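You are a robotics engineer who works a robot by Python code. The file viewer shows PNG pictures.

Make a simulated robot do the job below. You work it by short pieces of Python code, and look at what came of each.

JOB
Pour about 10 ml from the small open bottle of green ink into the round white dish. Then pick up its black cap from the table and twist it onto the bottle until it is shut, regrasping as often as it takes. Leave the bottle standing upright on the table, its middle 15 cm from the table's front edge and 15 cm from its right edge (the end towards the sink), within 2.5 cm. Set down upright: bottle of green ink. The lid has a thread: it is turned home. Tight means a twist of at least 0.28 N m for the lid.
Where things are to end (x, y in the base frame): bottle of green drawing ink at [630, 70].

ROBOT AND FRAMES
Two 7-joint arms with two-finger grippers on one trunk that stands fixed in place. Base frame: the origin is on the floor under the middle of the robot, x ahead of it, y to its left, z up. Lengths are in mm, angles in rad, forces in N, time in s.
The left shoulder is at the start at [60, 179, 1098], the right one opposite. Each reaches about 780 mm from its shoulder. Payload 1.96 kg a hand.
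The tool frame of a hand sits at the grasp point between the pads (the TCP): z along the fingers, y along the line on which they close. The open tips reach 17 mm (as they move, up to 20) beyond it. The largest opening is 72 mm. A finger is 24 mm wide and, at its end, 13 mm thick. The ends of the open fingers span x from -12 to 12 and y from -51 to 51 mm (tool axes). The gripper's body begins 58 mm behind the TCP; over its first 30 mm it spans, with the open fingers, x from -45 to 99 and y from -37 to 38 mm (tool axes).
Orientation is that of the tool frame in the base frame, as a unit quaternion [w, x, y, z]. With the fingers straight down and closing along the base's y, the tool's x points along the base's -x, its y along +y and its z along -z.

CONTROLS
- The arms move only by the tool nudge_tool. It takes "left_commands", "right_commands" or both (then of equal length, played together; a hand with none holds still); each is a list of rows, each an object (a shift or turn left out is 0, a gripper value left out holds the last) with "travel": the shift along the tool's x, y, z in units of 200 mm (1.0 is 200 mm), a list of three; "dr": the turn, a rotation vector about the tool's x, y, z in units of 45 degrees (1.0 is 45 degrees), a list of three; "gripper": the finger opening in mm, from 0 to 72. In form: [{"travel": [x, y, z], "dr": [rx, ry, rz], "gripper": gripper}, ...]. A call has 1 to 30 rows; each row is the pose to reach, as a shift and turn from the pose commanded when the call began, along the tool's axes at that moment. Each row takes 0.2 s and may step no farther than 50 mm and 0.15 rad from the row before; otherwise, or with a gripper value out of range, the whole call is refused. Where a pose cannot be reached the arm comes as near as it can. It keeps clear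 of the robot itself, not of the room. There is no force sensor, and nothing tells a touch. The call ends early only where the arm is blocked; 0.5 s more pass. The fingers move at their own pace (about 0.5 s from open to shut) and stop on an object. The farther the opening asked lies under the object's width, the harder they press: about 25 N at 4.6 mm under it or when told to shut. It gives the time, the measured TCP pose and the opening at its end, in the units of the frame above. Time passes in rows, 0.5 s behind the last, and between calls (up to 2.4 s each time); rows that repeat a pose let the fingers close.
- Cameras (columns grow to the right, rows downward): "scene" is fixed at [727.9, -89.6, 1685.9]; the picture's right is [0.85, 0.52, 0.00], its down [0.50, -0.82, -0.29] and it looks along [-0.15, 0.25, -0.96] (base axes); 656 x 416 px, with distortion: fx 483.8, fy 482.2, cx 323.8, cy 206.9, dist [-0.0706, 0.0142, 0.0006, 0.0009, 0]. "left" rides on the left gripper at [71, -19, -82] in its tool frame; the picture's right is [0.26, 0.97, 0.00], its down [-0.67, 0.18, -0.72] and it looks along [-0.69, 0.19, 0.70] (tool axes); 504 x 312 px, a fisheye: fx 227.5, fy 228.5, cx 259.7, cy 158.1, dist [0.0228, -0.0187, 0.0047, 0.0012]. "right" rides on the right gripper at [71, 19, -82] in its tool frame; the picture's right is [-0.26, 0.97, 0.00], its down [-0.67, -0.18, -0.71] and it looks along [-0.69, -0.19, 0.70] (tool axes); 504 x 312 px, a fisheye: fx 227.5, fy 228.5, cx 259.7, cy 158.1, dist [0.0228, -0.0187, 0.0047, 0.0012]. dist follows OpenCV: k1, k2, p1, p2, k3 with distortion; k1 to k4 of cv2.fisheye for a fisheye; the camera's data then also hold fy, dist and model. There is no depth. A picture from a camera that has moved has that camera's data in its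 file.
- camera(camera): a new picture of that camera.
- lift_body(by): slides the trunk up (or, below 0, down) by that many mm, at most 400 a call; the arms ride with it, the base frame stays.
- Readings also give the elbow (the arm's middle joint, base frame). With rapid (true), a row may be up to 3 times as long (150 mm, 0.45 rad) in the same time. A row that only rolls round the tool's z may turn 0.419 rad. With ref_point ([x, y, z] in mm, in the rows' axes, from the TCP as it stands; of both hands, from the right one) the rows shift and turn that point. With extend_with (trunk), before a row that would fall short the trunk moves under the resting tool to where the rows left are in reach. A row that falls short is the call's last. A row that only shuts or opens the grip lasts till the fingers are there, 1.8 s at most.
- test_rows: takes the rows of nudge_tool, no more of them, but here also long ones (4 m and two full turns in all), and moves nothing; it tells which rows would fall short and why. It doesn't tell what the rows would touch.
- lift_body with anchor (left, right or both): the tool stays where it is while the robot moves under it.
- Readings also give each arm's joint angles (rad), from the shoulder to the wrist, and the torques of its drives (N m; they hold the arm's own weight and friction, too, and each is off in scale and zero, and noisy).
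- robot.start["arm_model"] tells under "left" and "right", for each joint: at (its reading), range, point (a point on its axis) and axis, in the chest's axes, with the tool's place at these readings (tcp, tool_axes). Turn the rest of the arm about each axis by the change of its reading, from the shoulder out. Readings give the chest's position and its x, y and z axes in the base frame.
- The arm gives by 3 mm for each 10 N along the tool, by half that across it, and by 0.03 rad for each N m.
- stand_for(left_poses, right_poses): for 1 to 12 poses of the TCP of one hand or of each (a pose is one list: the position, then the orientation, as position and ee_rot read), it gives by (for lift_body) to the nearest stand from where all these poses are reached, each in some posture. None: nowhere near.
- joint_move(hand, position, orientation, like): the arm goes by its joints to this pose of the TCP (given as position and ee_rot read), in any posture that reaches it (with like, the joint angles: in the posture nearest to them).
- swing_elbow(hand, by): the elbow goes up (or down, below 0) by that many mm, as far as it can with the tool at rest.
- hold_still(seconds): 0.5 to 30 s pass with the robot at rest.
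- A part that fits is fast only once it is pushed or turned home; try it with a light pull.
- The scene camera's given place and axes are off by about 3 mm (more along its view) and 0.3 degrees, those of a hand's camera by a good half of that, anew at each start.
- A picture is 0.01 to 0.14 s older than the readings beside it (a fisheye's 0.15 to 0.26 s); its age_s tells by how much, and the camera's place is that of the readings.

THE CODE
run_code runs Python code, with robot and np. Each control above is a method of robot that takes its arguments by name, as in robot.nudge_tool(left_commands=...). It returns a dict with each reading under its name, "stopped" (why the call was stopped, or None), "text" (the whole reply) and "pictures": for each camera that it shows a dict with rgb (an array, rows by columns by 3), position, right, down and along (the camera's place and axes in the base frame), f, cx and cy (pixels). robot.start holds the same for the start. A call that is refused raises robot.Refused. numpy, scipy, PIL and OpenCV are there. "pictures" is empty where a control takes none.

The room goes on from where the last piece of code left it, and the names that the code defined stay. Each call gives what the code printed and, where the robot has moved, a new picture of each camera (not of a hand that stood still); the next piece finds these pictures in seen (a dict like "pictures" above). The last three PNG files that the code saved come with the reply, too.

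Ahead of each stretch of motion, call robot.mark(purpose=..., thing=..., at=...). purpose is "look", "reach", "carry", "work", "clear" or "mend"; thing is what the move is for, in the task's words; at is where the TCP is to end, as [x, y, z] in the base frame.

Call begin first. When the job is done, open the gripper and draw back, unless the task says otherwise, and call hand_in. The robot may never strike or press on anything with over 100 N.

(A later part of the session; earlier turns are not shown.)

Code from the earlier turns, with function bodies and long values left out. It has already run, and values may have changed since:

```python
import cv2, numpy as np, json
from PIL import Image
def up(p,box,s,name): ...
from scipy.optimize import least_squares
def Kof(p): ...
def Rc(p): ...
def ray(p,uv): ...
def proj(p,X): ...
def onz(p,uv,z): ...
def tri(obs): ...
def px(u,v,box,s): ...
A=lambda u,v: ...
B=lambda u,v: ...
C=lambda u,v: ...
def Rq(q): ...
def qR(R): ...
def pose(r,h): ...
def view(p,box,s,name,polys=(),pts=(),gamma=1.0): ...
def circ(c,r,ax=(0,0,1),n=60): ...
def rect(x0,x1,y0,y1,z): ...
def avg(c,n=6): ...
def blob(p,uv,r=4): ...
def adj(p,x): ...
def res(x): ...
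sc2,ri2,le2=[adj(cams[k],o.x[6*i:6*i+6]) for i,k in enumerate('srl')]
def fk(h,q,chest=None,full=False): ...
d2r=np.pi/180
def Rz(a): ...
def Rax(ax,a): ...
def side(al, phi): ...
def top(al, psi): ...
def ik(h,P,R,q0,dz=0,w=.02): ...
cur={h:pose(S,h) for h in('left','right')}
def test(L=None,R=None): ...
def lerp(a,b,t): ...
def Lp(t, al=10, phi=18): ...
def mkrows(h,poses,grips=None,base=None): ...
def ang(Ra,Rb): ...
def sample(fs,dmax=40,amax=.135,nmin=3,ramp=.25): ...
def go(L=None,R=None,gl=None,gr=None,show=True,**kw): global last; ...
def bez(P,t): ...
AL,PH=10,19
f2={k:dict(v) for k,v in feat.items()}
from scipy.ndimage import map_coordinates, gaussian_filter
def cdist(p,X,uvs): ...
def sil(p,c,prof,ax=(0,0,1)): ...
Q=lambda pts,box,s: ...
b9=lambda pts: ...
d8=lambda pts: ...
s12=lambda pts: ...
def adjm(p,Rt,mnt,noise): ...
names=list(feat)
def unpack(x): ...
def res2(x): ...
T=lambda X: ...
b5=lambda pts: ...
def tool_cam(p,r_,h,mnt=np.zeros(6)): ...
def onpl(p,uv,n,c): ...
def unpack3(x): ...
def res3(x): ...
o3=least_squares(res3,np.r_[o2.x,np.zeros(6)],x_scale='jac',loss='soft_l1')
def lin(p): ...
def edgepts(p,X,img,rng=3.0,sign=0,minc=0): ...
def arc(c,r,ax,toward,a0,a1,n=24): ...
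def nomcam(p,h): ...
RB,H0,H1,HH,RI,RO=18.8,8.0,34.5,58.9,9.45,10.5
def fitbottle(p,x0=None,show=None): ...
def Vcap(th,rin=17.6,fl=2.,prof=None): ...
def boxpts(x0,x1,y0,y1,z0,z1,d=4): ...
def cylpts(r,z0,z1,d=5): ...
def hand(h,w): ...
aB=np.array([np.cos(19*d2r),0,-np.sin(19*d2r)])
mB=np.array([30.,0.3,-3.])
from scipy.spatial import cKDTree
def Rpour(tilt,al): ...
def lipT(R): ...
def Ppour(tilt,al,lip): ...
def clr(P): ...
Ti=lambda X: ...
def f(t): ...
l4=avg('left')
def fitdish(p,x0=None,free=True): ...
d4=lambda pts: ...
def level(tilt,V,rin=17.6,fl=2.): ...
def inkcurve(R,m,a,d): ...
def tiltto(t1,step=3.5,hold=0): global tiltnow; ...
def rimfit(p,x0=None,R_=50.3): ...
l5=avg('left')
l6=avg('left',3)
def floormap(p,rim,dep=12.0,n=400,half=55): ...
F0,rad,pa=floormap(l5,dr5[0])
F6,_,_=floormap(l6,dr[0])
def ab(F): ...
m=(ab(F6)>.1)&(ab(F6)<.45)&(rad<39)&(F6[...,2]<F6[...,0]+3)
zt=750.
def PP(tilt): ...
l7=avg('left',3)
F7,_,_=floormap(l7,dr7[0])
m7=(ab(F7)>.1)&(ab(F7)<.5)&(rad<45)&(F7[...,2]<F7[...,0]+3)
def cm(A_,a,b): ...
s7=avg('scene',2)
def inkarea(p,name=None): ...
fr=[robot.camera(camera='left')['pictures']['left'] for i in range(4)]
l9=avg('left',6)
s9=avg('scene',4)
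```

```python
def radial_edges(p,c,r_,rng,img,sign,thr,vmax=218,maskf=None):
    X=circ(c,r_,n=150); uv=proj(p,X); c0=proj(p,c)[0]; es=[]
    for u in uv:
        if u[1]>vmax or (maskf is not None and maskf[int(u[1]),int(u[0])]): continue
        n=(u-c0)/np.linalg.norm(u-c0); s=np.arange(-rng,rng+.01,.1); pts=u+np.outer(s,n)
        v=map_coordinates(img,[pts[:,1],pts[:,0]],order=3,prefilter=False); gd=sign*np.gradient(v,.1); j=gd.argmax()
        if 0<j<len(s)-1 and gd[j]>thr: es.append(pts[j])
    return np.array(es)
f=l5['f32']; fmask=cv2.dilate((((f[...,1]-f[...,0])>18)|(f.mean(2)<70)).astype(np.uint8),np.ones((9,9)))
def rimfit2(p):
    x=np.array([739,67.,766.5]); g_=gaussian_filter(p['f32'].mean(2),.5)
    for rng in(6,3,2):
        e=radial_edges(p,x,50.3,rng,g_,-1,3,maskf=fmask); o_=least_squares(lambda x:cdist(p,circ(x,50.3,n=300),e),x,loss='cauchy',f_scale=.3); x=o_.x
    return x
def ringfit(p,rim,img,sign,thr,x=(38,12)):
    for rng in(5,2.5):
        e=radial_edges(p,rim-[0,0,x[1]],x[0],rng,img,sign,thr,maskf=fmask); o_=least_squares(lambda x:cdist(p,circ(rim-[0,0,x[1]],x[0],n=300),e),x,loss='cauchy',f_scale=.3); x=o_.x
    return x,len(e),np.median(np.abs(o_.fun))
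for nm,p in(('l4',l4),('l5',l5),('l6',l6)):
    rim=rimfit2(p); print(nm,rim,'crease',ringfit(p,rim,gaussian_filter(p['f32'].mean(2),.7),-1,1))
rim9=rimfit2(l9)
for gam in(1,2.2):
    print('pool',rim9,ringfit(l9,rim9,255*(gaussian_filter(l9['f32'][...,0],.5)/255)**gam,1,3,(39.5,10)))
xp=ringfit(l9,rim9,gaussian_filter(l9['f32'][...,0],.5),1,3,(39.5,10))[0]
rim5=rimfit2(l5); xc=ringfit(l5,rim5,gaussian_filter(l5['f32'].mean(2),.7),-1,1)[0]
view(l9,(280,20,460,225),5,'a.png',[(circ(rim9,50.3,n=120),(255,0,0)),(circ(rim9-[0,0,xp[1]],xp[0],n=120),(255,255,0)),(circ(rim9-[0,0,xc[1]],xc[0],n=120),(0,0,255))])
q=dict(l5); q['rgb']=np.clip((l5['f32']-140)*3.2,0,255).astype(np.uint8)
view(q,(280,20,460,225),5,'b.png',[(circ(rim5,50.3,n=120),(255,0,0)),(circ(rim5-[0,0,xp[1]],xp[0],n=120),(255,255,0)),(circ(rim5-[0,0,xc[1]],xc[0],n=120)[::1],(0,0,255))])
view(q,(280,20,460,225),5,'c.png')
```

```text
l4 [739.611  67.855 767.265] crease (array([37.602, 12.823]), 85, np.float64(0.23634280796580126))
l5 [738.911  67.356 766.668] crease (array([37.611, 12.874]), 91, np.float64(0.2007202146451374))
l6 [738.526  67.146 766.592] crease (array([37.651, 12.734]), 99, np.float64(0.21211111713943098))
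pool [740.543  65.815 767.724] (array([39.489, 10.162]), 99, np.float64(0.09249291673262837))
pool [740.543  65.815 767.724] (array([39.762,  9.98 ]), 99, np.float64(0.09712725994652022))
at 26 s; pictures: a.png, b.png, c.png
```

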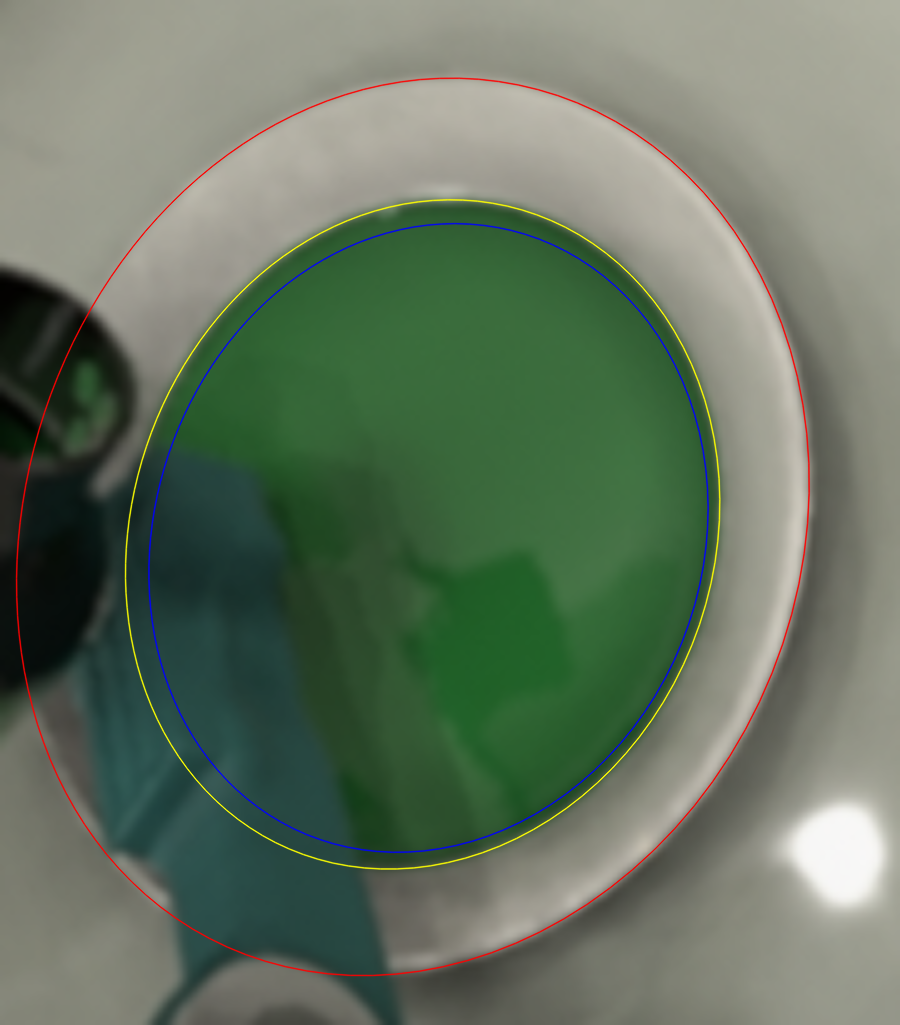

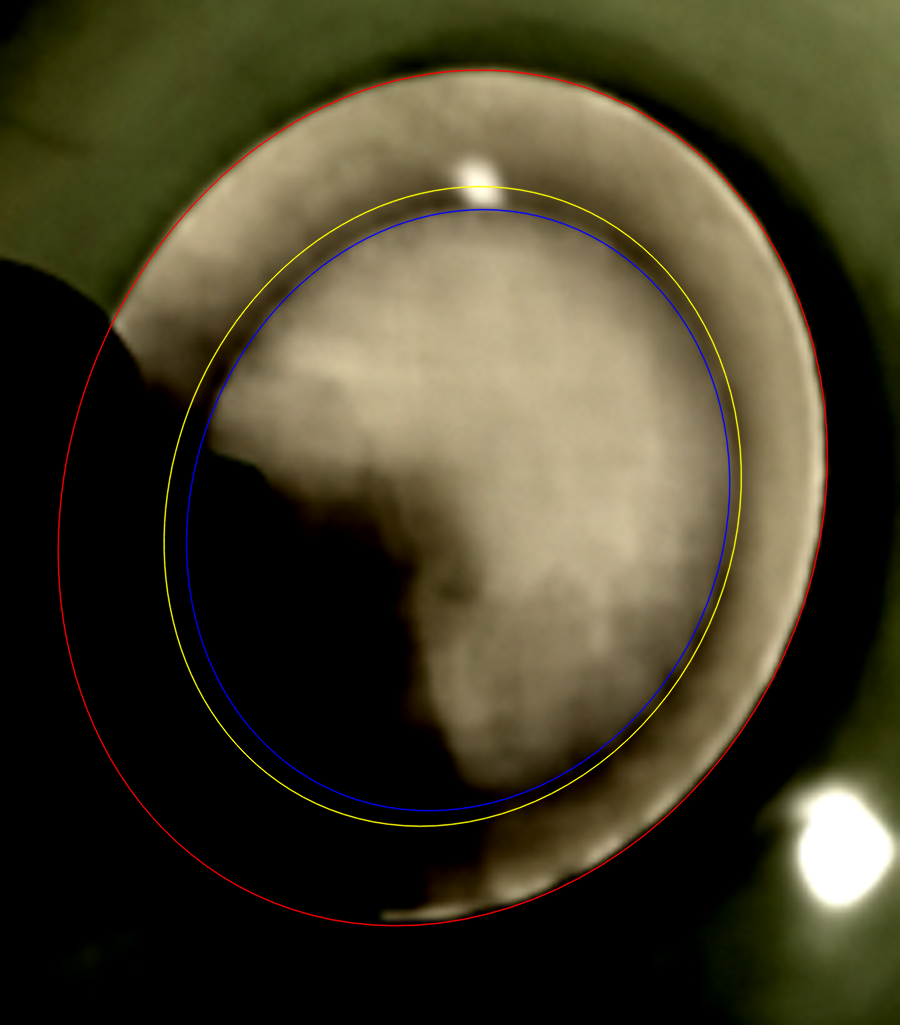

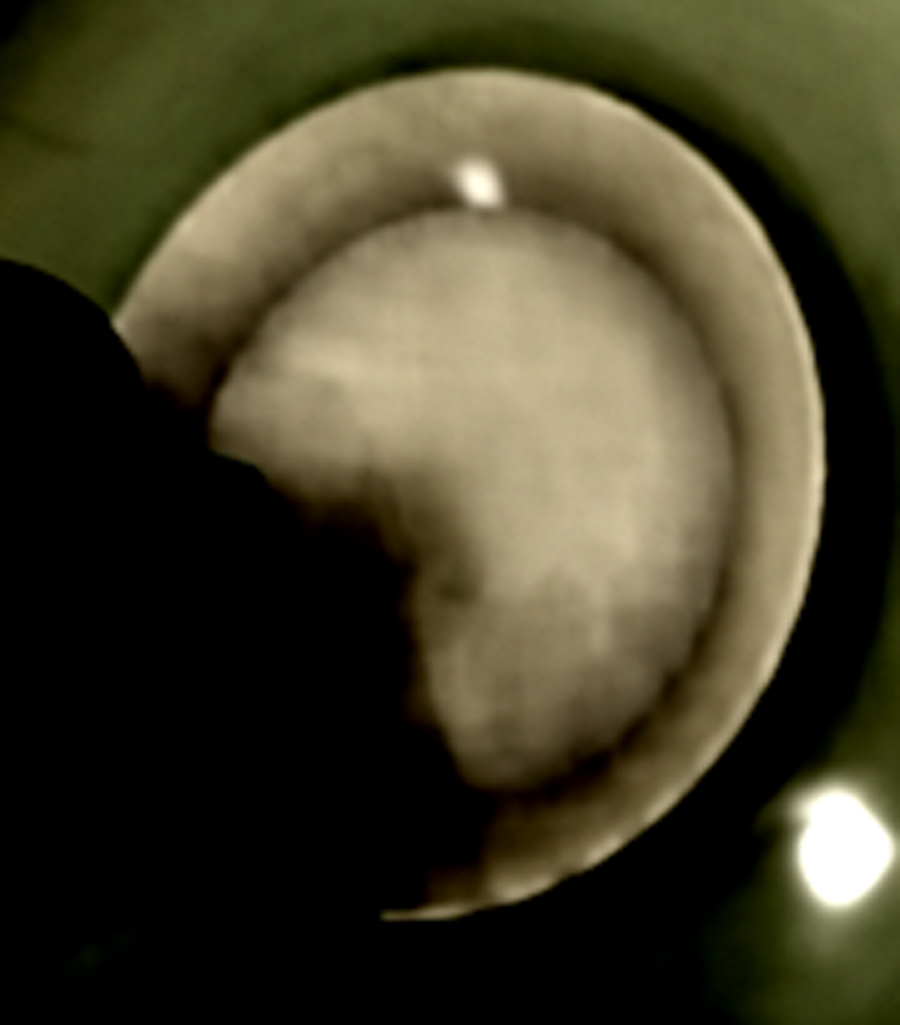

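```python
def W(pts,P): return pts@P[1].T+P[0]
def holder(c,al,dz=0):
    R=side(al,PH); base=mB-aB*HH; return np.r_[c,zt+dz]-R@base,R
def hclear(PL,PR,wr,wl=37.6):
    HLp=hand('left',wl); HR=hand('right',wr); best=(1e9,)
    for kl,a in HLp.items():
        t=cKDTree(W(a,PL))
        for kr,b in HR.items():
            d=t.query(W(b,PR))[0].min()
            if d<best[0]: best=(round(d,1),kl,kr)
    return best
cpos=np.array([518.,-22]); AH=-45
PLh=holder(cpos,AH); print(PLh[0])
def twist(c,al,psi,ztip):   # pinch point (0,0,17) of the tool on the bottle's axis
    R=top(al,psi); return np.r_[c,ztip]-R@[0,0,17.],R
for psi in(0,6,12,16):
    print('psi',psi)
    q=np.array([-.3,1.0,0,1.2,0,.8,0])
    for rel in(40,60,90,120,150,180,210,240,270):
        al=AH+rel; PR=twist(cpos,al,psi,zt+54); q,e=ik('right',*PR,q,w=.5)
        print('  ',al,hclear(PLh,PR,42),q,round(e,1))
```

```text
[513.312 -16.887 779.558]
psi 0
   -5 (np.float64(5.1), 'fing', 'fing') [-0.385  1.001 -0.082  1.399  0.102  0.748  0.353] 0.0
   15 (np.float64(5.1), 'fing', 'fing') [-0.334  0.999 -0.009  1.399  0.011  0.746  0.059] 0.0
   45 (np.float64(5.8), 'fing', 'fing') [-0.257  1.002  0.1    1.399 -0.125  0.749 -0.382] 0.0
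   75 (np.float64(5.0), 'fing', 'fing') [-0.183  1.011  0.208  1.399 -0.258  0.759 -0.826] 0.0
   105 (np.float64(0.8), 'cam', 'box') [-0.111  1.028  0.313  1.399 -0.386  0.777 -1.274] 0.0
   135 (np.float64(2.3), 'cam', 'box') [-0.043  1.05   0.414  1.399 -0.508  0.801 -1.728] 0.0
   165 (np.float64(4.7), 'fing', 'fing') [ 0.02   1.078  0.51   1.399 -0.622  0.83  -2.189] 0.0
   195 (np.float64(5.1), 'fing', 'fing') [ 0.077  1.109  0.599  1.398 -0.728  0.862 -2.659] 0.0
   225 (np.float64(5.8), 'fing', 'fing') [ 0.239  1.221  0.859  1.442 -1.057  0.96  -3.002] 8.2
psi 6
   -5 (np.float64(3.8), 'cam', 'body') [-0.44   0.95  -0.126  1.512  0.101  0.592  0.378] 0.0
   15 (np.float64(5.7), 'fing', 'fing') [-0.344  0.941 -0.018  1.523  0.013  0.575  0.062] 0.0
   45 (np.float64(5.7), 'fing', 'fing') [-0.202  0.953  0.141  1.511 -0.115  0.596 -0.414] 0.0
   75 (np.float64(4.3), 'fing', 'fing') [-0.085  0.992  0.284  1.467 -0.236  0.665 -0.888] 0.0
   105 (np.float64(6.0), 'fing', 'fing') [-0.006  1.047  0.402  1.404 -0.352  0.766 -1.357] 0.0
   135 (np.float64(9.4), 'fing', 'fing') [ 0.036  1.105  0.495  1.336 -0.464  0.873 -1.819] 0.0
   165 (np.float64(5.9), 'fing', 'fing') [ 0.042  1.147  0.549  1.282 -0.556  0.96  -2.285] 0.0
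   195 (np.float64(4.5), 'fing', 'fing') [-0.078  1.114  0.392  1.258 -0.43   0.96  -2.849] 0.0
   225 (np.float64(5.8), 'fing', 'fing') [ 0.13   1.166  0.729  1.426 -0.94   0.96  -3.002] 26.2
psi 12
   -5 (np.float64(1.1), 'cam', 'body') [-0.512  0.915 -0.186  1.613  0.112  0.44   0.402] 0.0
   15 (np.float64(6.3), 'fing', 'fing') [-0.356  0.895 -0.028  1.634  0.014  0.406  0.067] 0.0
   45 (np.float64(5.7), 'fing', 'fing') [-0.127  0.919  0.202  1.609 -0.12   0.447 -0.445] 0.0
   75 (np.float64(3.4), 'fing', 'fing') [ 0.034  0.993  0.383  1.525 -0.235  0.583 -0.949] 0.0
   105 (np.float64(6.7), 'fing', 'fing') [ 0.106  1.085  0.505  1.4   -0.34   0.769 -1.428] 0.0
   135 (np.float64(9.9), 'fing', 'fing') [ 0.108  1.174  0.582  1.262 -0.446  0.959 -1.889] 0.0
   165 (np.float64(6.6), 'fing', 'fing') [-0.207  1.093  0.12   1.24  -0.     0.96  -2.607] 12.4
   195 (np.float64(3.4), 'fing', 'fing') [-0.237  1.088  0.136  1.256 -0.136  0.96  -3.002] 21.1
   225 (np.float64(5.6), 'fing', 'fing') [ 0.034  1.129  0.614  1.421 -0.844  0.96  -3.002] 46.1
psi 16
   -5 (np.float64(1.2), 'cam', 'body') [-0.571  0.902 -0.236  1.674  0.133  0.341  0.412] 0.0
   15 (np.float64(6.4), 'fing', 'fing') [-0.366  0.872 -0.036  1.701  0.015  0.293  0.071] 0.0
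   45 (np.float64(5.5), 'fing', 'fing') [-0.065  0.907  0.255  1.669 -0.139  0.351 -0.46 ] 0.0
   75 (np.float64(2.6), 'fing', 'fing') [ 0.125  1.007  0.463  1.558 -0.253  0.536 -0.981] 0.0
   105 (np.float64(5.9), 'fing', 'fing') [ 0.184  1.124  0.583  1.392 -0.351  0.78  -1.465] 0.0
   135 (np.float64(10.2), 'fing', 'fing') [-0.067  1.119  0.259  1.227 -0.001  0.96  -2.154] 2.8
   165 (np.float64(5.8), 'fing', 'fing') [-0.171  1.094  0.155  1.262 -0.     0.96  -2.62 ] 27.7
   195 (np.float64(2.6), 'fing', 'fing') [-0.237  1.086  0.133  1.279 -0.129  0.96  -3.002] 38.8
   225 (np.float64(5.6), 'fing', 'fing') [-0.023  1.112  0.545  1.423 -0.791  0.96  -3.002] 60.1
at 26 s; pictures: none, as the robot has not moved
```

```python
cpos=np.array([515.,-30]); AH=-28
PLh=holder(cpos,AH,0.8); print(PLh[0])
capxy=np.array([559.5,138.])
PSI=9
PRc=twist(capxy,26,PSI,zt+5); PRpre=(PRc[0]+[0,0,42],PRc[1])
print('pick clear',hclear(PLh,PRc,45), ik('right',*PRc,np.array([-.55,1.3,0,.8,0,.9,0]),-3),ik('right',*PRpre,np.array([-.55,1.3,0,.8,0,.9,0]),-3))
ss=lambda t,a,b:(lambda s:s*s*(3-2*s))(np.clip((t-a)/(b-a),0,1))
pL0,RL0=cur['left']; rho0=ang(side(0,PH),RL0)/d2r
def fL(t):
    u=np.clip(t,0,1); s=ss(u,0,.5); v=ss(u,.12,1)
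    P=bez([pL0,pL0+[0,-10,45],PLh[0]+[60,30,55],PLh[0]+[0,0,45],PLh[0]],u**1.3)
    return P,side(AH*ss(u,.25,.9),PH)@Rax([0,0,1],rho0*(1-s))
pR0,RR0=cur['right']
def fR(t):
    u=np.clip(t,0,1); P=bez([pR0,pR0+[70,70,0],PRpre[0]+[-20,-10,130],PRpre[0]],u)
    return P,top(26*ss(u,0,.8),PSI*ss(u,0,.6))
Lr,=sample([fL],dmax=26,amax=.135); Rr,=sample([fR],dmax=38); print(len(Lr),len(Rr))
N=28; LL=Lr+[Lr[-1]]*(N-len(Lr)); RR=[cur['right']]*(N-len(Rr))+Rr
print(test(LL,RR))
for a,b in list(zip(LL,RR))[::2]: print(a[0],round(np.degrees(np.arccos((a[1]@aB)[2]))),clr(a),b[0],hclear(a,b,60))
```

```text
[509.022 -26.481 780.358]
pick clear (np.float64(39.2), 'wrist', 'cam') (array([-0.579,  1.47 , -0.025,  0.641,  0.008,  0.877,  0.12 ]), np.float64(1.8925082300693706e-06)) (array([-0.581,  1.33 , -0.027,  0.768,  0.01 ,  0.89 ,  0.117]), np.float64(3.7180022423977433e-07))
19 12
every row is in reach
[739.758  96.923 806.558] 65 (np.float64(9.0), np.float64(17.8)) [ 398.4  -55.  1013.8] (np.float64(165.0), 'wrist', 'fing')
[733.881  91.969 815.359] 53 (np.float64(20.8), np.float64(27.4)) [ 398.4  -55.  1013.8] (np.float64(153.8), 'wrist', 'fing')
[723.046  84.997 821.814] 40 (np.float64(28.4), np.float64(36.3)) [ 398.4  -55.  1013.8] (np.float64(139.6), 'wrist', 'fing')
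[707.739  76.072 826.693] 26 (np.float64(29.5), np.float64(41.6)) [ 398.4  -55.  1013.8] (np.float64(122.5), 'wrist', 'fing')
[684.605  63.322 830.557] 11 (np.float64(30.4), np.float64(47.8)) [ 398.4  -55.  1013.8] (np.float64(101.4), 'wrist', 'fing')
[644.311  42.023 832.504] 0 (np.float64(41.9), np.float64(52.9)) [ 398.4  -55.  1013.8] (np.float64(79.3), 'wrist', 'fing')
[600.716  19.616 830.164] 0 (np.float64(78.6), np.float64(50.6)) [ 398.4  -55.  1013.8] (np.float64(79.0), 'wrist', 'fing')
[557.445  -2.258 822.727] 0 (np.float64(117.2), np.float64(43.2)) [ 398.4  -55.  1013.8] (np.float64(88.1), 'wrist', 'fing')
[517.703 -22.149 803.15 ] 0 (np.float64(154.0), np.float64(23.6)) [ 406.085  -47.147 1013.519] (np.float64(88.9), 'cam', 'fing')
[509.022 -26.481 780.358] 0 (np.float64(159.4), np.float64(0.8)) [ 444.478   -3.564 1003.482] (np.float64(82.9), 'cam', 'fing')
[509.022 -26.481 780.358] 0 (np.float64(159.4), np.float64(0.8)) [483.399  46.006 976.549] (np.float64(51.4), 'cam', 'fing')
[509.022 -26.481 780.358] 0 (np.float64(159.4), np.float64(0.8)) [516.09   89.574 934.99 ] (np.float64(48.4), 'cam', 'fing')
[509.022 -26.481 780.358] 0 (np.float64(159.4), np.float64(0.8)) [541.217 121.63  879.989] (np.float64(67.3), 'cam', 'cam')
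[509.022 -26.481 780.358] 0 (np.float64(159.4), np.float64(0.8)) [555.314 135.756 824.582] (np.float64(56.9), 'cam', 'cam')
at 26 s; pictures: scene
```

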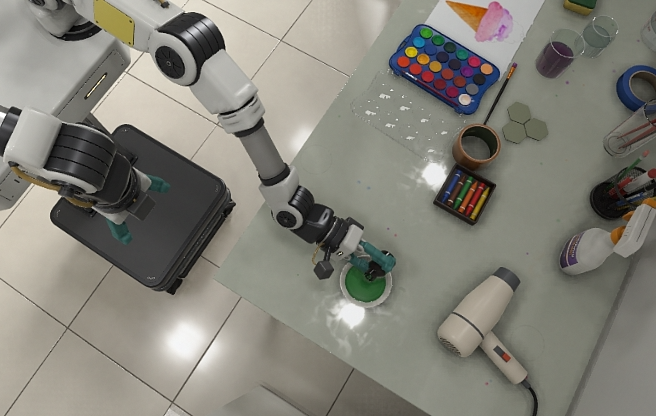

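```python
PLh=(PLh[0]+[0,0,.7],PLh[1])
Lr2=Lr[:-1]+[(PLh[0]+[0,0,2.5],PLh[1]),PLh]
LL=Lr2+[PLh]*(N-len(Lr2)); print([np.round(p[0][2],1) for p in LL[14:21]])
robot.mark(purpose='carry',thing='bottle of green ink',at=PLh[0].tolist())
r10=go(L=LL,R=RR,gr=[None]*(N-8)+[50]*8)
l10=avg('left');r10p=avg('right');s10=avg('scene',3)
view(r10p,(170,40,340,200),6,'a.png',gamma=.7)
view(l10,(170,20,370,220),5,'b.png',gamma=.7)
```

```text
[np.float64(822.7), np.float64(815.6), np.float64(803.2), np.float64(788.1), np.float64(783.6), np.float64(781.1), np.float64(781.1)]
left at [507.9 -24.8 782.2] err [-1.122  1.681  1.142] [-0.149  0.085 -0.263] grip 37.6 
 q [0.501, 1.623, 0.789, 1.876, -0.44, -0.958, 2.224] tq [-0.16, -9.8, 7.08, 0.78, -0.74, -0.87, -0.09]
right at [556.7 136.3 814. ] err [-0.41  -0.534  0.209] [ 0.082 -0.166 -0.019] grip 50.1 
 q [-0.569, 1.311, 0.009, 0.801, -0.037, 0.867, 0.138] tq [-0.89, -27.13, 0.45, -4.81, 0.0, -0.17, 0.11]
t 33.0 stopped None chest [3.3, 1.0, 1096.5]
at 33 s; pictures: scene, right, left, a.png, b.png
```

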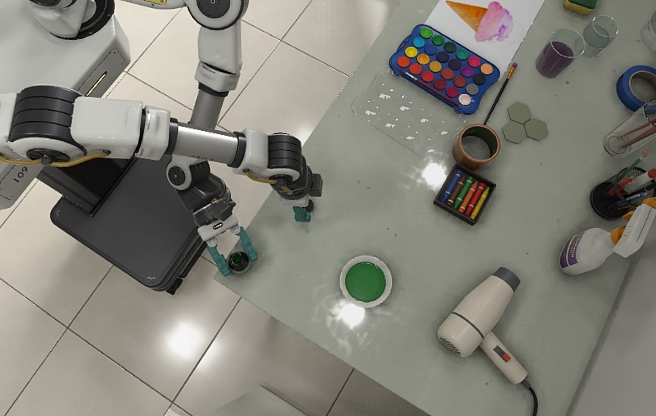

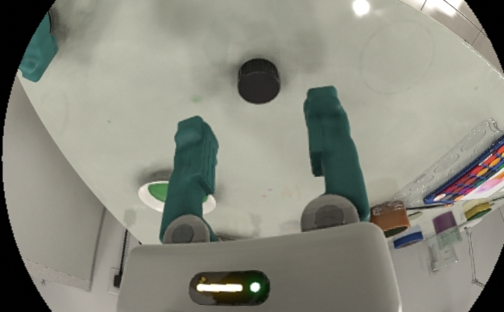

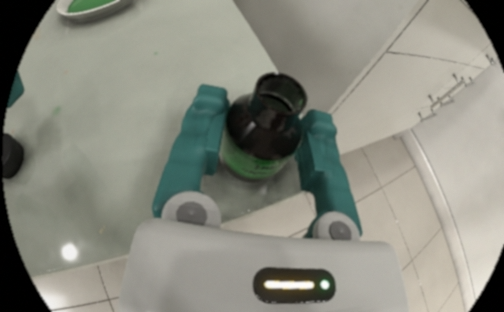

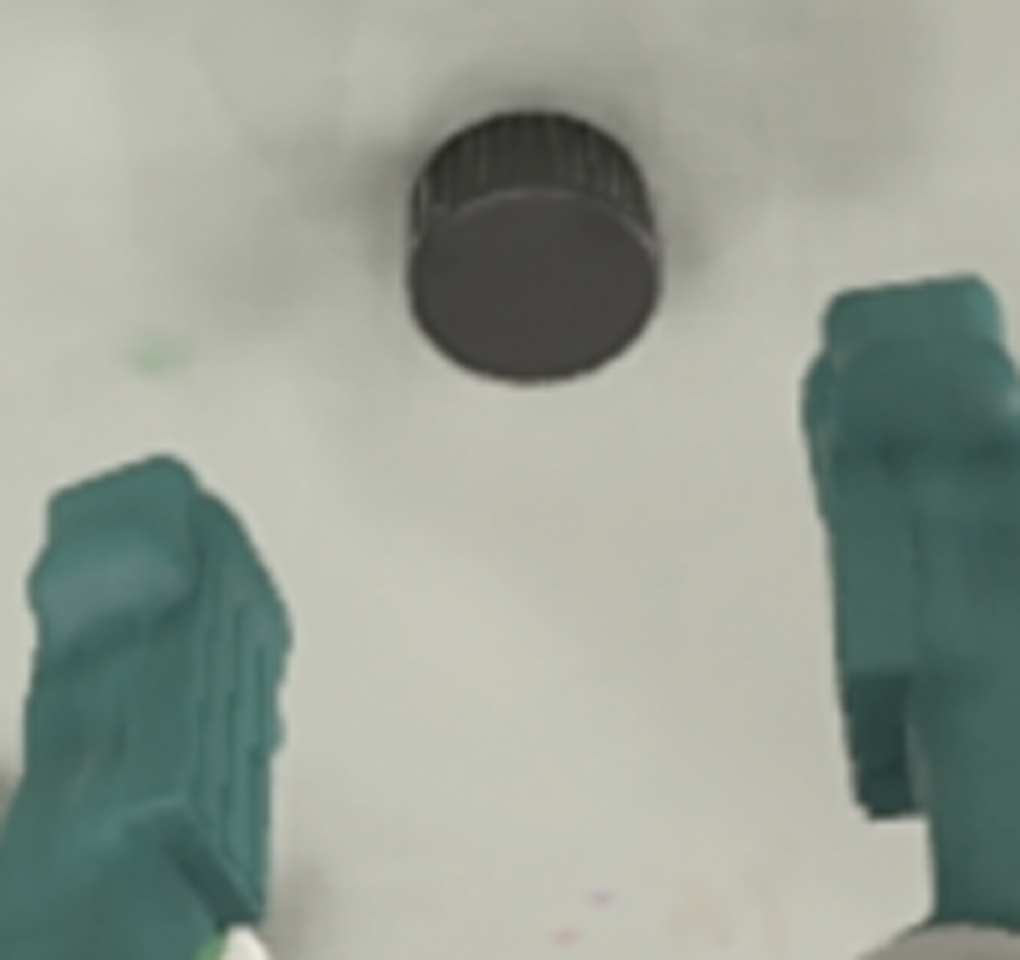

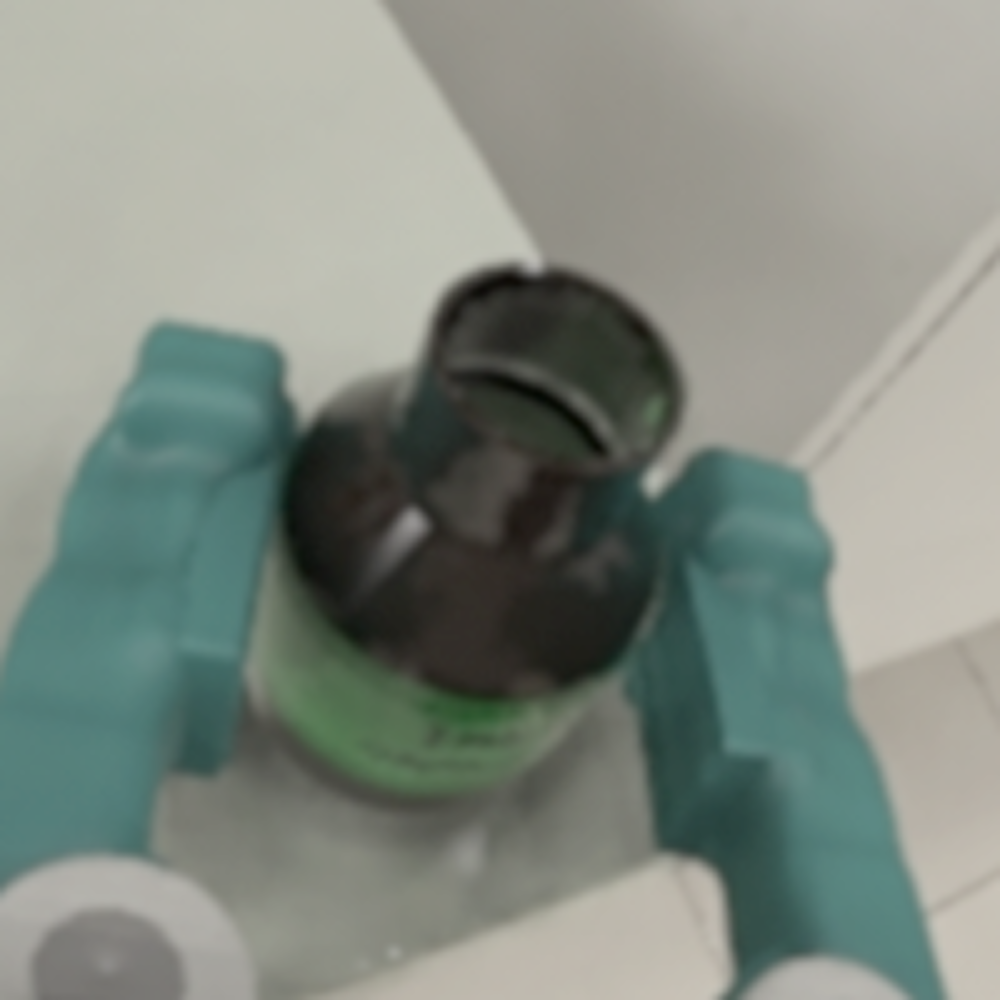

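```python
def capedges(p,c,r_,h,ax=(0,0,1),rng=3):
    ax=np.array(ax,float); g_=gaussian_filter(p['f32'].mean(2),.4); C=p['position']
    return [(edgepts(p,arc(c+ax*h,r_,ax,C,95,265,30),g_,rng),h),(edgepts(p,arc(c,r_,ax,C,-65,65,24),g_,rng),0)]
for ztab in(748,750,752):
    x=np.array([*capxy,13.5,15.])
    for rng in(8,4,2):
        E=capedges(r10p,np.r_[x[:2],ztab],x[2],x[3],rng=rng)
        o_=least_squares(lambda x:np.concatenate([cdist(r10p,circ([x[0],x[1],ztab+(x[3] if h else 0)],x[2],n=120),e) for e,h in E]),x,loss='soft_l1',f_scale=.3); x=o_.x
    print(ztab,x,np.abs(o_.fun).mean(),'scene',proj(sc2,[x[0],x[1],ztab+x[3]]),A(427,302))
    if ztab==750: xcap=x
view(r10p,(220,45,300,120),12,'a.png',[(circ([xcap[0],xcap[1],750+h],xcap[2]),(255,0,0)) for h in(0,xcap[3])],gamma=.7)
cam0=unpack(o3.x)
for n,uv in(('gr',(196,99)),('dk',(109,122)),('purple',(270,189)),('red',(264,196)),):
    b=blob(r10p,uv,4 if n=='gr' else 3); ob=[(r10p,b)]+[(cam0[k],v) for k,v in f2[n].items() if k in 'sr']
    print(n,b,tri(ob), onz(r10p,b,750), o3.x[45+2*names.index(n):47+2*names.index(n)])
print('cap top',tri([(r10p,proj(r10p,[xcap[0],xcap[1],750+xcap[3]])[0]),(cam0['s'],A(427,302)),(cam0['r'],px(408,385,(370,80),24))]))
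print(r10p['position'],cur['right'][0]+cur['right'][1]@[71,19,-82])
q=nomcam(r10p,'right'); b6=lambda pts:Q(pts,(170,40),6)
for nm,uv,xx in [('Lpadback',(185,800),9),('Rpadback',(845,672),9),('Lpadlow',(262,920),-9),('Rpadlow',(868,818),-9),('Llow',(290,630),-12),('Rlow',(803,400),-12),('Ltip',(170,458),12),('Rtip',(832,298),12)]: print(nm,onpl(q,b6([uv])[0],[1,0,0],xx))
for nm,uv in [('Lpiv',(186,230)),('Rpiv',(330,215))]: print(nm,onpl(q,uv,[1,0,0],13))
```

```text
748 [561.417 138.644  13.88   14.896] 0.09083451259314498 scene [[307.294 205.138]] (306.375, 205.125)
750 [560.106 138.319  13.674  14.687] 0.08433357318401148 scene [[306.626 204.684]] (306.375, 205.125)
752 [558.805 138.002  13.471  14.469] 0.08433438942393018 scene [[305.963 204.227]] (306.375, 205.125)
gr (np.float64(195.4999258744876), np.float64(99.66052720742236)) (array([586.069,  95.898, 752.589]), [array([0.14, 0.06]), array([-0.05,  0.04])]) [588.246  95.371 750.   ] [586.029  96.152]
dk (np.float64(108.49517817243708), np.float64(121.22181327615654)) (array([616.934,  12.362, 751.411]), [array([-0.45, -0.26]), array([0.14, 0.07]), array([ 0.19, -0.02])]) [618.784  11.628 750.   ] [616.658  12.131]
purple (np.float64(269.82168423989526), np.float64(189.34528071749614)) (array([721.551, 184.739, 750.717]), [array([0.4 , 0.45]), array([-0.04,  0.21]), array([-0.1, -0.2])]) [721.736 184.309 750.   ] [721.481 184.89 ]
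red (np.float64(263.74466926050104), np.float64(195.70795892493678)) (array([740.936, 180.892, 750.553]), [array([0.34, 0.52]), array([-0.02,  0.24]), array([-0.07, -0.27])]) [740.537 180.374 750.   ] [740.513 181.065]
cap top (array([559.451, 138.157, 766.276]), [array([0.04, 0.65]), array([ 0.04, -0.2 ]), array([-0.29, -0.16])])
[473.1 117.1 883.7] [474.223 117.547 883.674]
Lpadback [  9.    -23.394 -21.53 ]
Rpadback [  9.     22.177 -21.079]
Lpadlow [ -9.    -25.85  -18.776]
Rpadlow [ -9.     22.482 -18.643]
Llow [-12.    -29.871  19.978]
Rlow [-12.     25.636  40.51 ]
Ltip [ 12.    -31.977  18.587]
Rtip [12.    28.454 19.303]
Lpiv [ 13.    -21.784 -49.993]
Rpiv [ 13.     23.853 -50.963]
at 33 s; pictures: a.png
```

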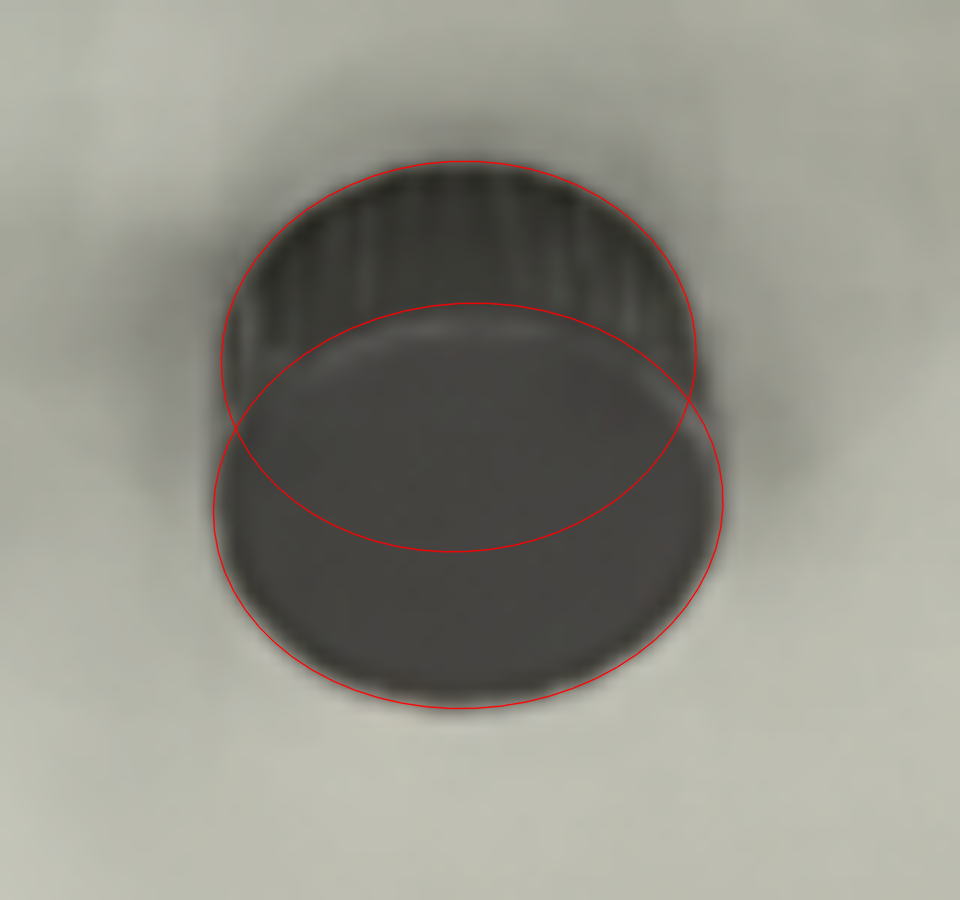

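```python
capxy=np.array([560.3,138.4])
PRc=twist(capxy,26,PSI,759.5)
a=cur['right']; Rr,=sample([lambda t:lerp(a,PRc,t)],dmax=15); print(len(Rr),test(None,Rr))
robot.mark(purpose='reach',thing='black cap',at=PRc[0].tolist())
r11=go(R=Rr,gr=[40]*len(Rr))
r11p=avg('right'); l11=avg('left')
q=nomcam(r11p,'right'); axc=PRc[1].T@[0,0,1.]
def fitcap(p,x0,ax,r_=13.55,h=14.6,name=None,a1=(120,240),a2=(-55,55)):
    q=nomcam(p,'right'); g_=gaussian_filter(p['f32'].mean(2),.4); C=q['position']; x=np.array(x0,float)
    for rng in(7,4,2):
        E=[(edgepts(q,arc(x+ax*h,r_,ax,C,*a1,30),g_,rng),h),(edgepts(q,arc(x,r_,ax,C,*a2,24),g_,rng),0)]
        o_=least_squares(lambda x:np.concatenate([cdist(q,circ(x+ax*hh,r_,ax,120),e) for e,hh in E]),x,loss='soft_l1',f_scale=.3); x=o_.x
    if name: view(q,(180,60,340,200),6,name,[(circ(x+ax*hh,r_,ax),(255,0,0)) for hh in(0,h)],gamma=.7)
    return x,np.abs(o_.fun).mean()
x0=PRc[1].T@(np.r_[capxy,751]-PRc[0]); print(x0,fitcap(r11p,x0,axc,name='a.png',a1=(95,265),a2=(-65,65)))
view(l11,(0,60,110,220),6,'b.png',gamma=.7)
```

```text
4 every row is in reach
right at [557.  136.6 776.5] err [-0.91  -0.634  0.209] [-0.192  0.005 -0.033] grip 40.1 
 q [-0.571, 1.442, 0.009, 0.677, -0.038, 0.864, 0.14] tq [-0.69, -26.86, 0.37, -4.8, 0.01, -0.17, 0.1]
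t 34.2 stopped None chest [3.3, 1.1, 1096.5]
[ 1.33   0.    25.395] (array([ 1.711,  0.623, 29.472]), np.float64(0.11322372296804098))
at 34 s; pictures: scene, right, a.png, b.png
```

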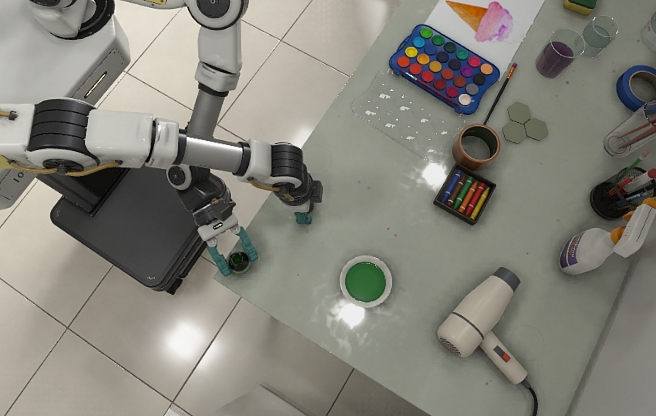

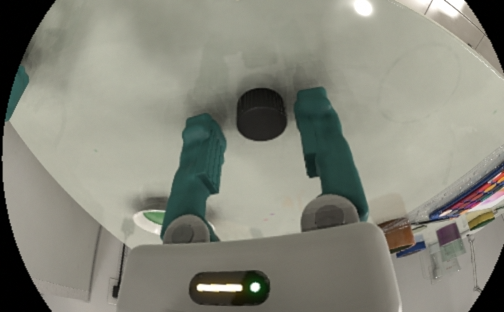

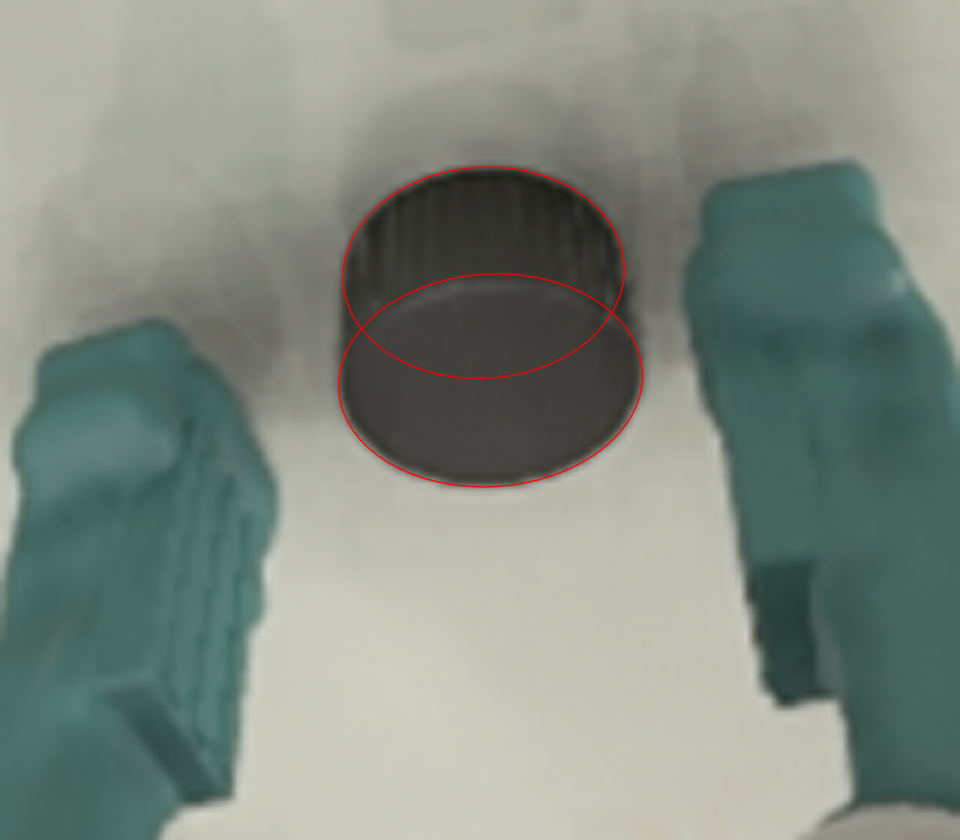

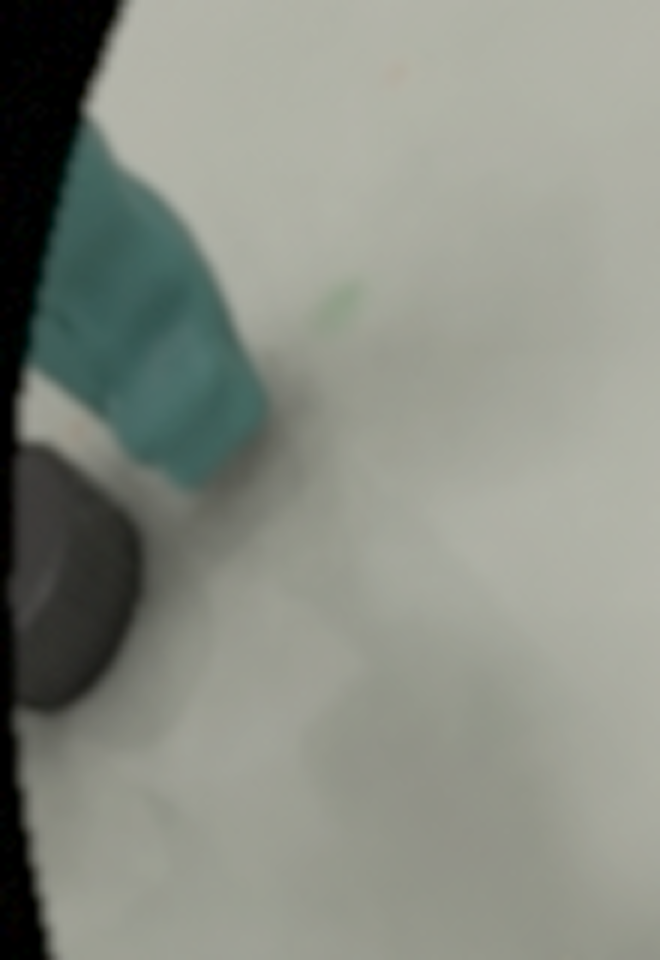

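```python
qa,qb=nomcam(r10p,'right'),nomcam(r11p,'right')
dsp=PRc[1].T@(PRpre[0]-PRc[0]); print(dsp, PRc[1].T@(pose(r10,'right')[0]-pose(r11,'right')[0]))
x=np.array([1.7,.6,28,13.5,14.8])
for rng in(6,3,2):
    Es=[(q_,off,capedges(q_,x[:3]-off,x[3],x[4],axc,rng)) for q_,off in((qa,dsp),(qb,np.zeros(3)))]
    o_=least_squares(lambda x:np.concatenate([cdist(q_,circ(x[:3]-off+axc*(x[4] if h else 0),x[3],axc,120),e) for q_,off,E in Es for e,h in E]),x,loss='soft_l1',f_scale=.3); x=o_.x
print(x,np.abs(o_.fun).mean(),'world',PRc[0]+PRc[1]@x[:3])
for n,ua,ub in(('gr',(196,99),(168,118)),('dk',(109,122),(72,158))):
    pass
view(r11p,(40,60,260,230),4,'a.png',pts=[([[586,96,751],[616.7,12.2,751]],(255,0,0))])
# finger tip seen by the left camera, at the two heights
for p_,nm in((l10,'b.png'),(l11,'c.png')):
    PR_=PRpre if p_ is l10 else PRc
    view(p_,(0,60,110,220),6,nm,[(W(rect(-12,12,-33,-20,z),PR_),(255,0,0)) for z in(20,)]+[(circ([*capxy,751+h],13.5),(255,255,0)) for h in(0,15)],gamma=.7)
```

```text
[ -4.983  -0.009 -37.178] [ -5.47   -0.138 -37.101]
[-6.419 -1.757 42.753 15.108 16.512] 0.1929369866506937 world [570.389 141.366 735.068]
at 34 s; pictures: a.png, b.png, c.png
```

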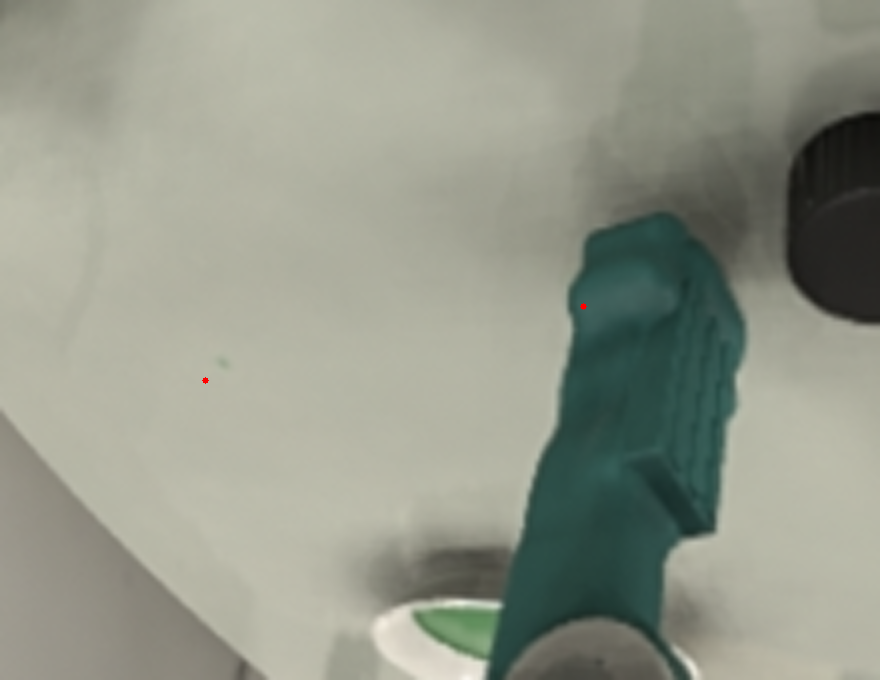

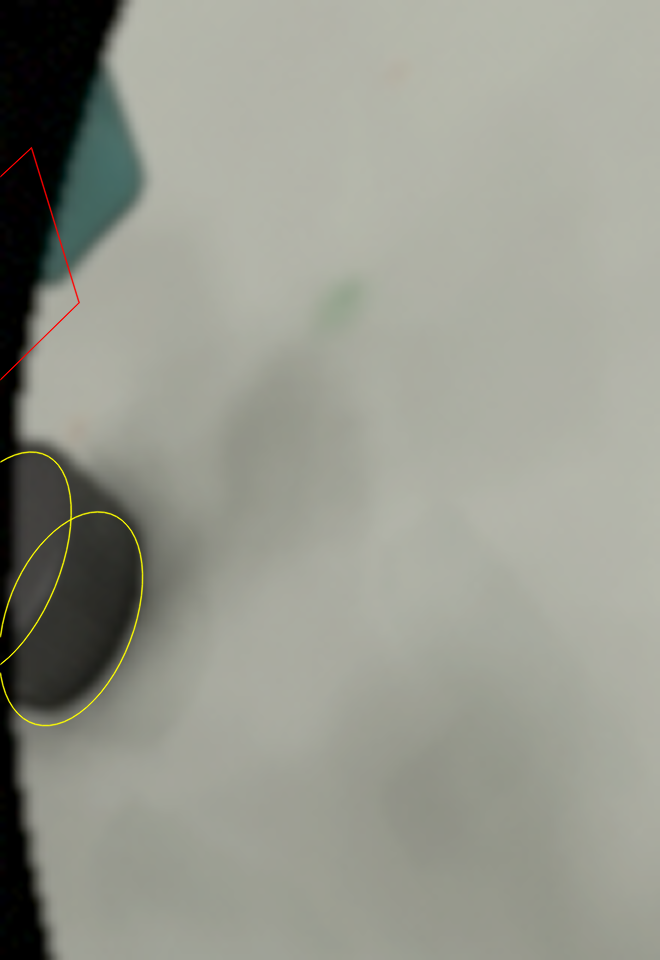

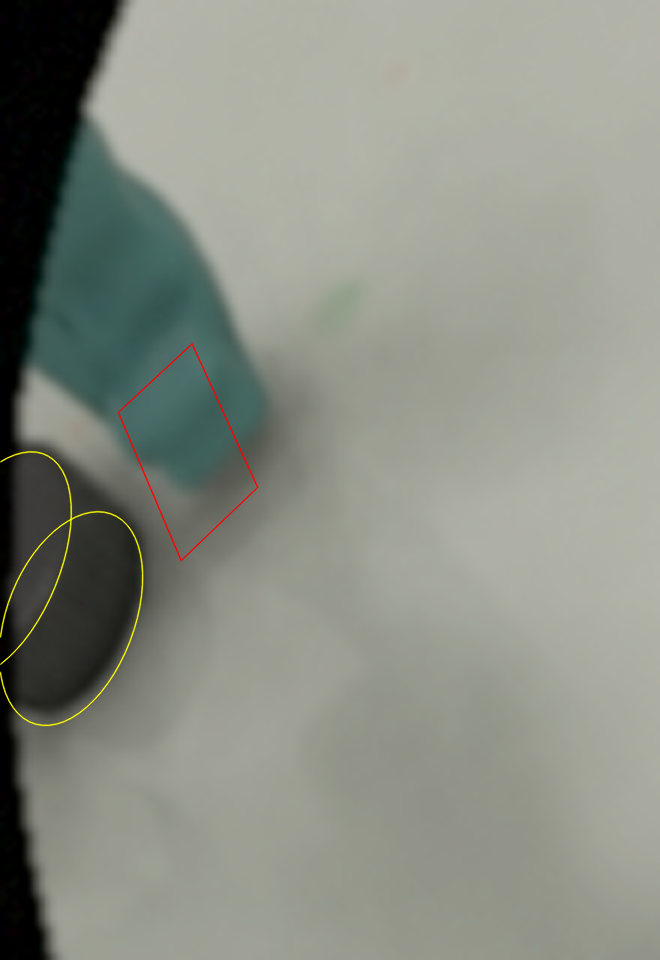

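```python
rn=robot.camera(camera='right')['pictures']['right']; print(rn['age_s'],rn['position'],r11p['position'],np.abs(rn['rgb']-r11p['f32']).mean())
rn=avg('right',4)
marks={n:np.r_[o3.x[45+2*i:47+2*i],751.3] for i,n in enumerate(names)}
for p_,nm in((r10p,'pre'),(rn,'now')):
    print(nm,{n:proj(p_,X)[0].round(1) for n,X in marks.items()})
view(rn,(60,120,360,260),4,'a.png',pts=[(list(marks.values()),(255,0,0))],gamma=1.3)
view(r10p,(60,90,360,230),4,'b.png',pts=[(list(marks.values()),(255,0,0))],gamma=1.3)
print(fitcap(rn,x0,axc,a1=(95,265),a2=(-65,65)))
```

```text
0.183 [473.8 118.8 845.8] [473.8 118.8 845.8] 11.652071
pre {'blue1': array([346.9, 145.4]), 'blue2': array([335.9, 158.9]), 'purple': array([270.4, 190.2]), 'red': array([264.3, 196.6]), 'dk': array([107.8, 120.6]), 'gr': array([196.2,  98.6])}
now {'blue1': array([356.2, 178.5]), 'blue2': array([343.2, 190.8]), 'purple': array([271.3, 218.9]), 'red': array([264.8, 224.1]), 'dk': array([ 90.7, 154.8]), 'gr': array([185.5, 136.6])}
(array([ 1.704,  0.621, 29.486]), np.float64(0.12260436332199776))
at 34 s; pictures: a.png, b.png
```

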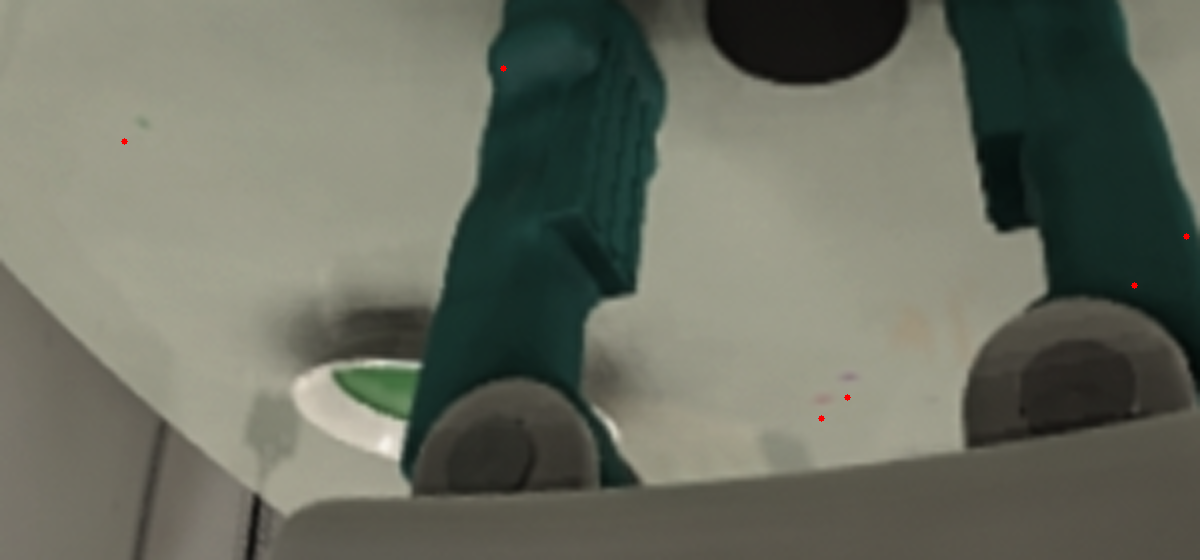

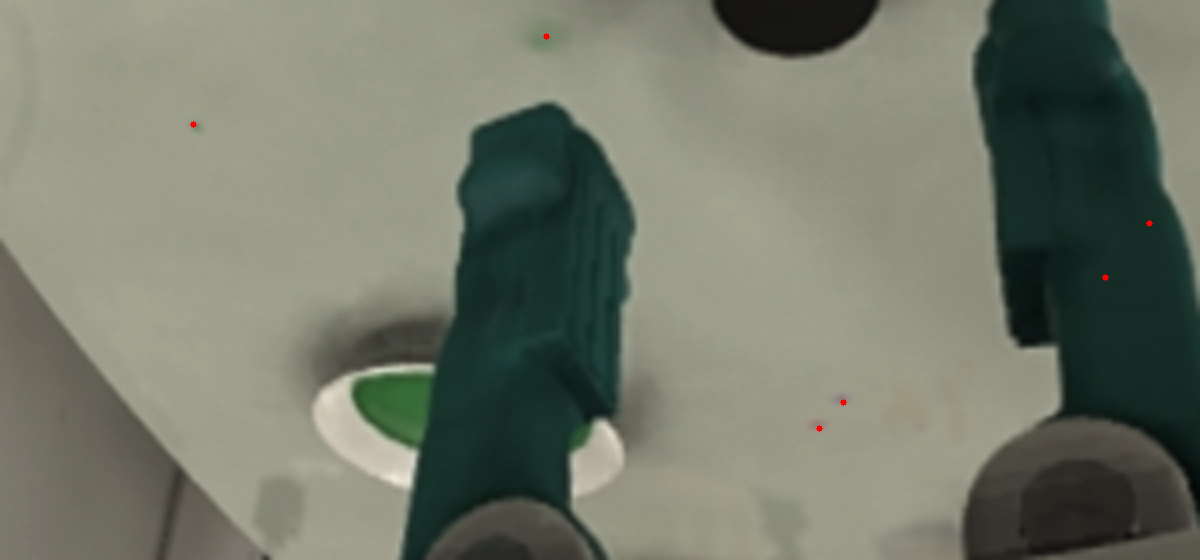

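```python
r12=go(R=[PRc],gr=[35])
rn=avg('right',4)
print(x0,fitcap(rn,x0,axc,name='a.png',a1=(110,250),a2=(-65,65)))
view(rn,(60,120,360,260),4,'b.png',pts=[(list(marks.values()),(255,0,0))],gamma=1.3)
```

```text
right at [558.  137.4 777.8] err [0.09  0.166 1.509] [-0.218  0.116 -0.031] grip 34.8 
 q [-0.569, 1.447, 0.009, 0.667, -0.038, 0.873, 0.138] tq [-0.77, -26.72, 0.4, -4.89, 0.01, -0.13, 0.1]
t 35.1 stopped None chest [3.3, 1.1, 1096.5]
[ 1.33   0.    25.395] (array([ 1.374,  0.511, 26.434]), np.float64(0.09873872043059022))
at 35 s; pictures: scene, right, a.png, b.png
```

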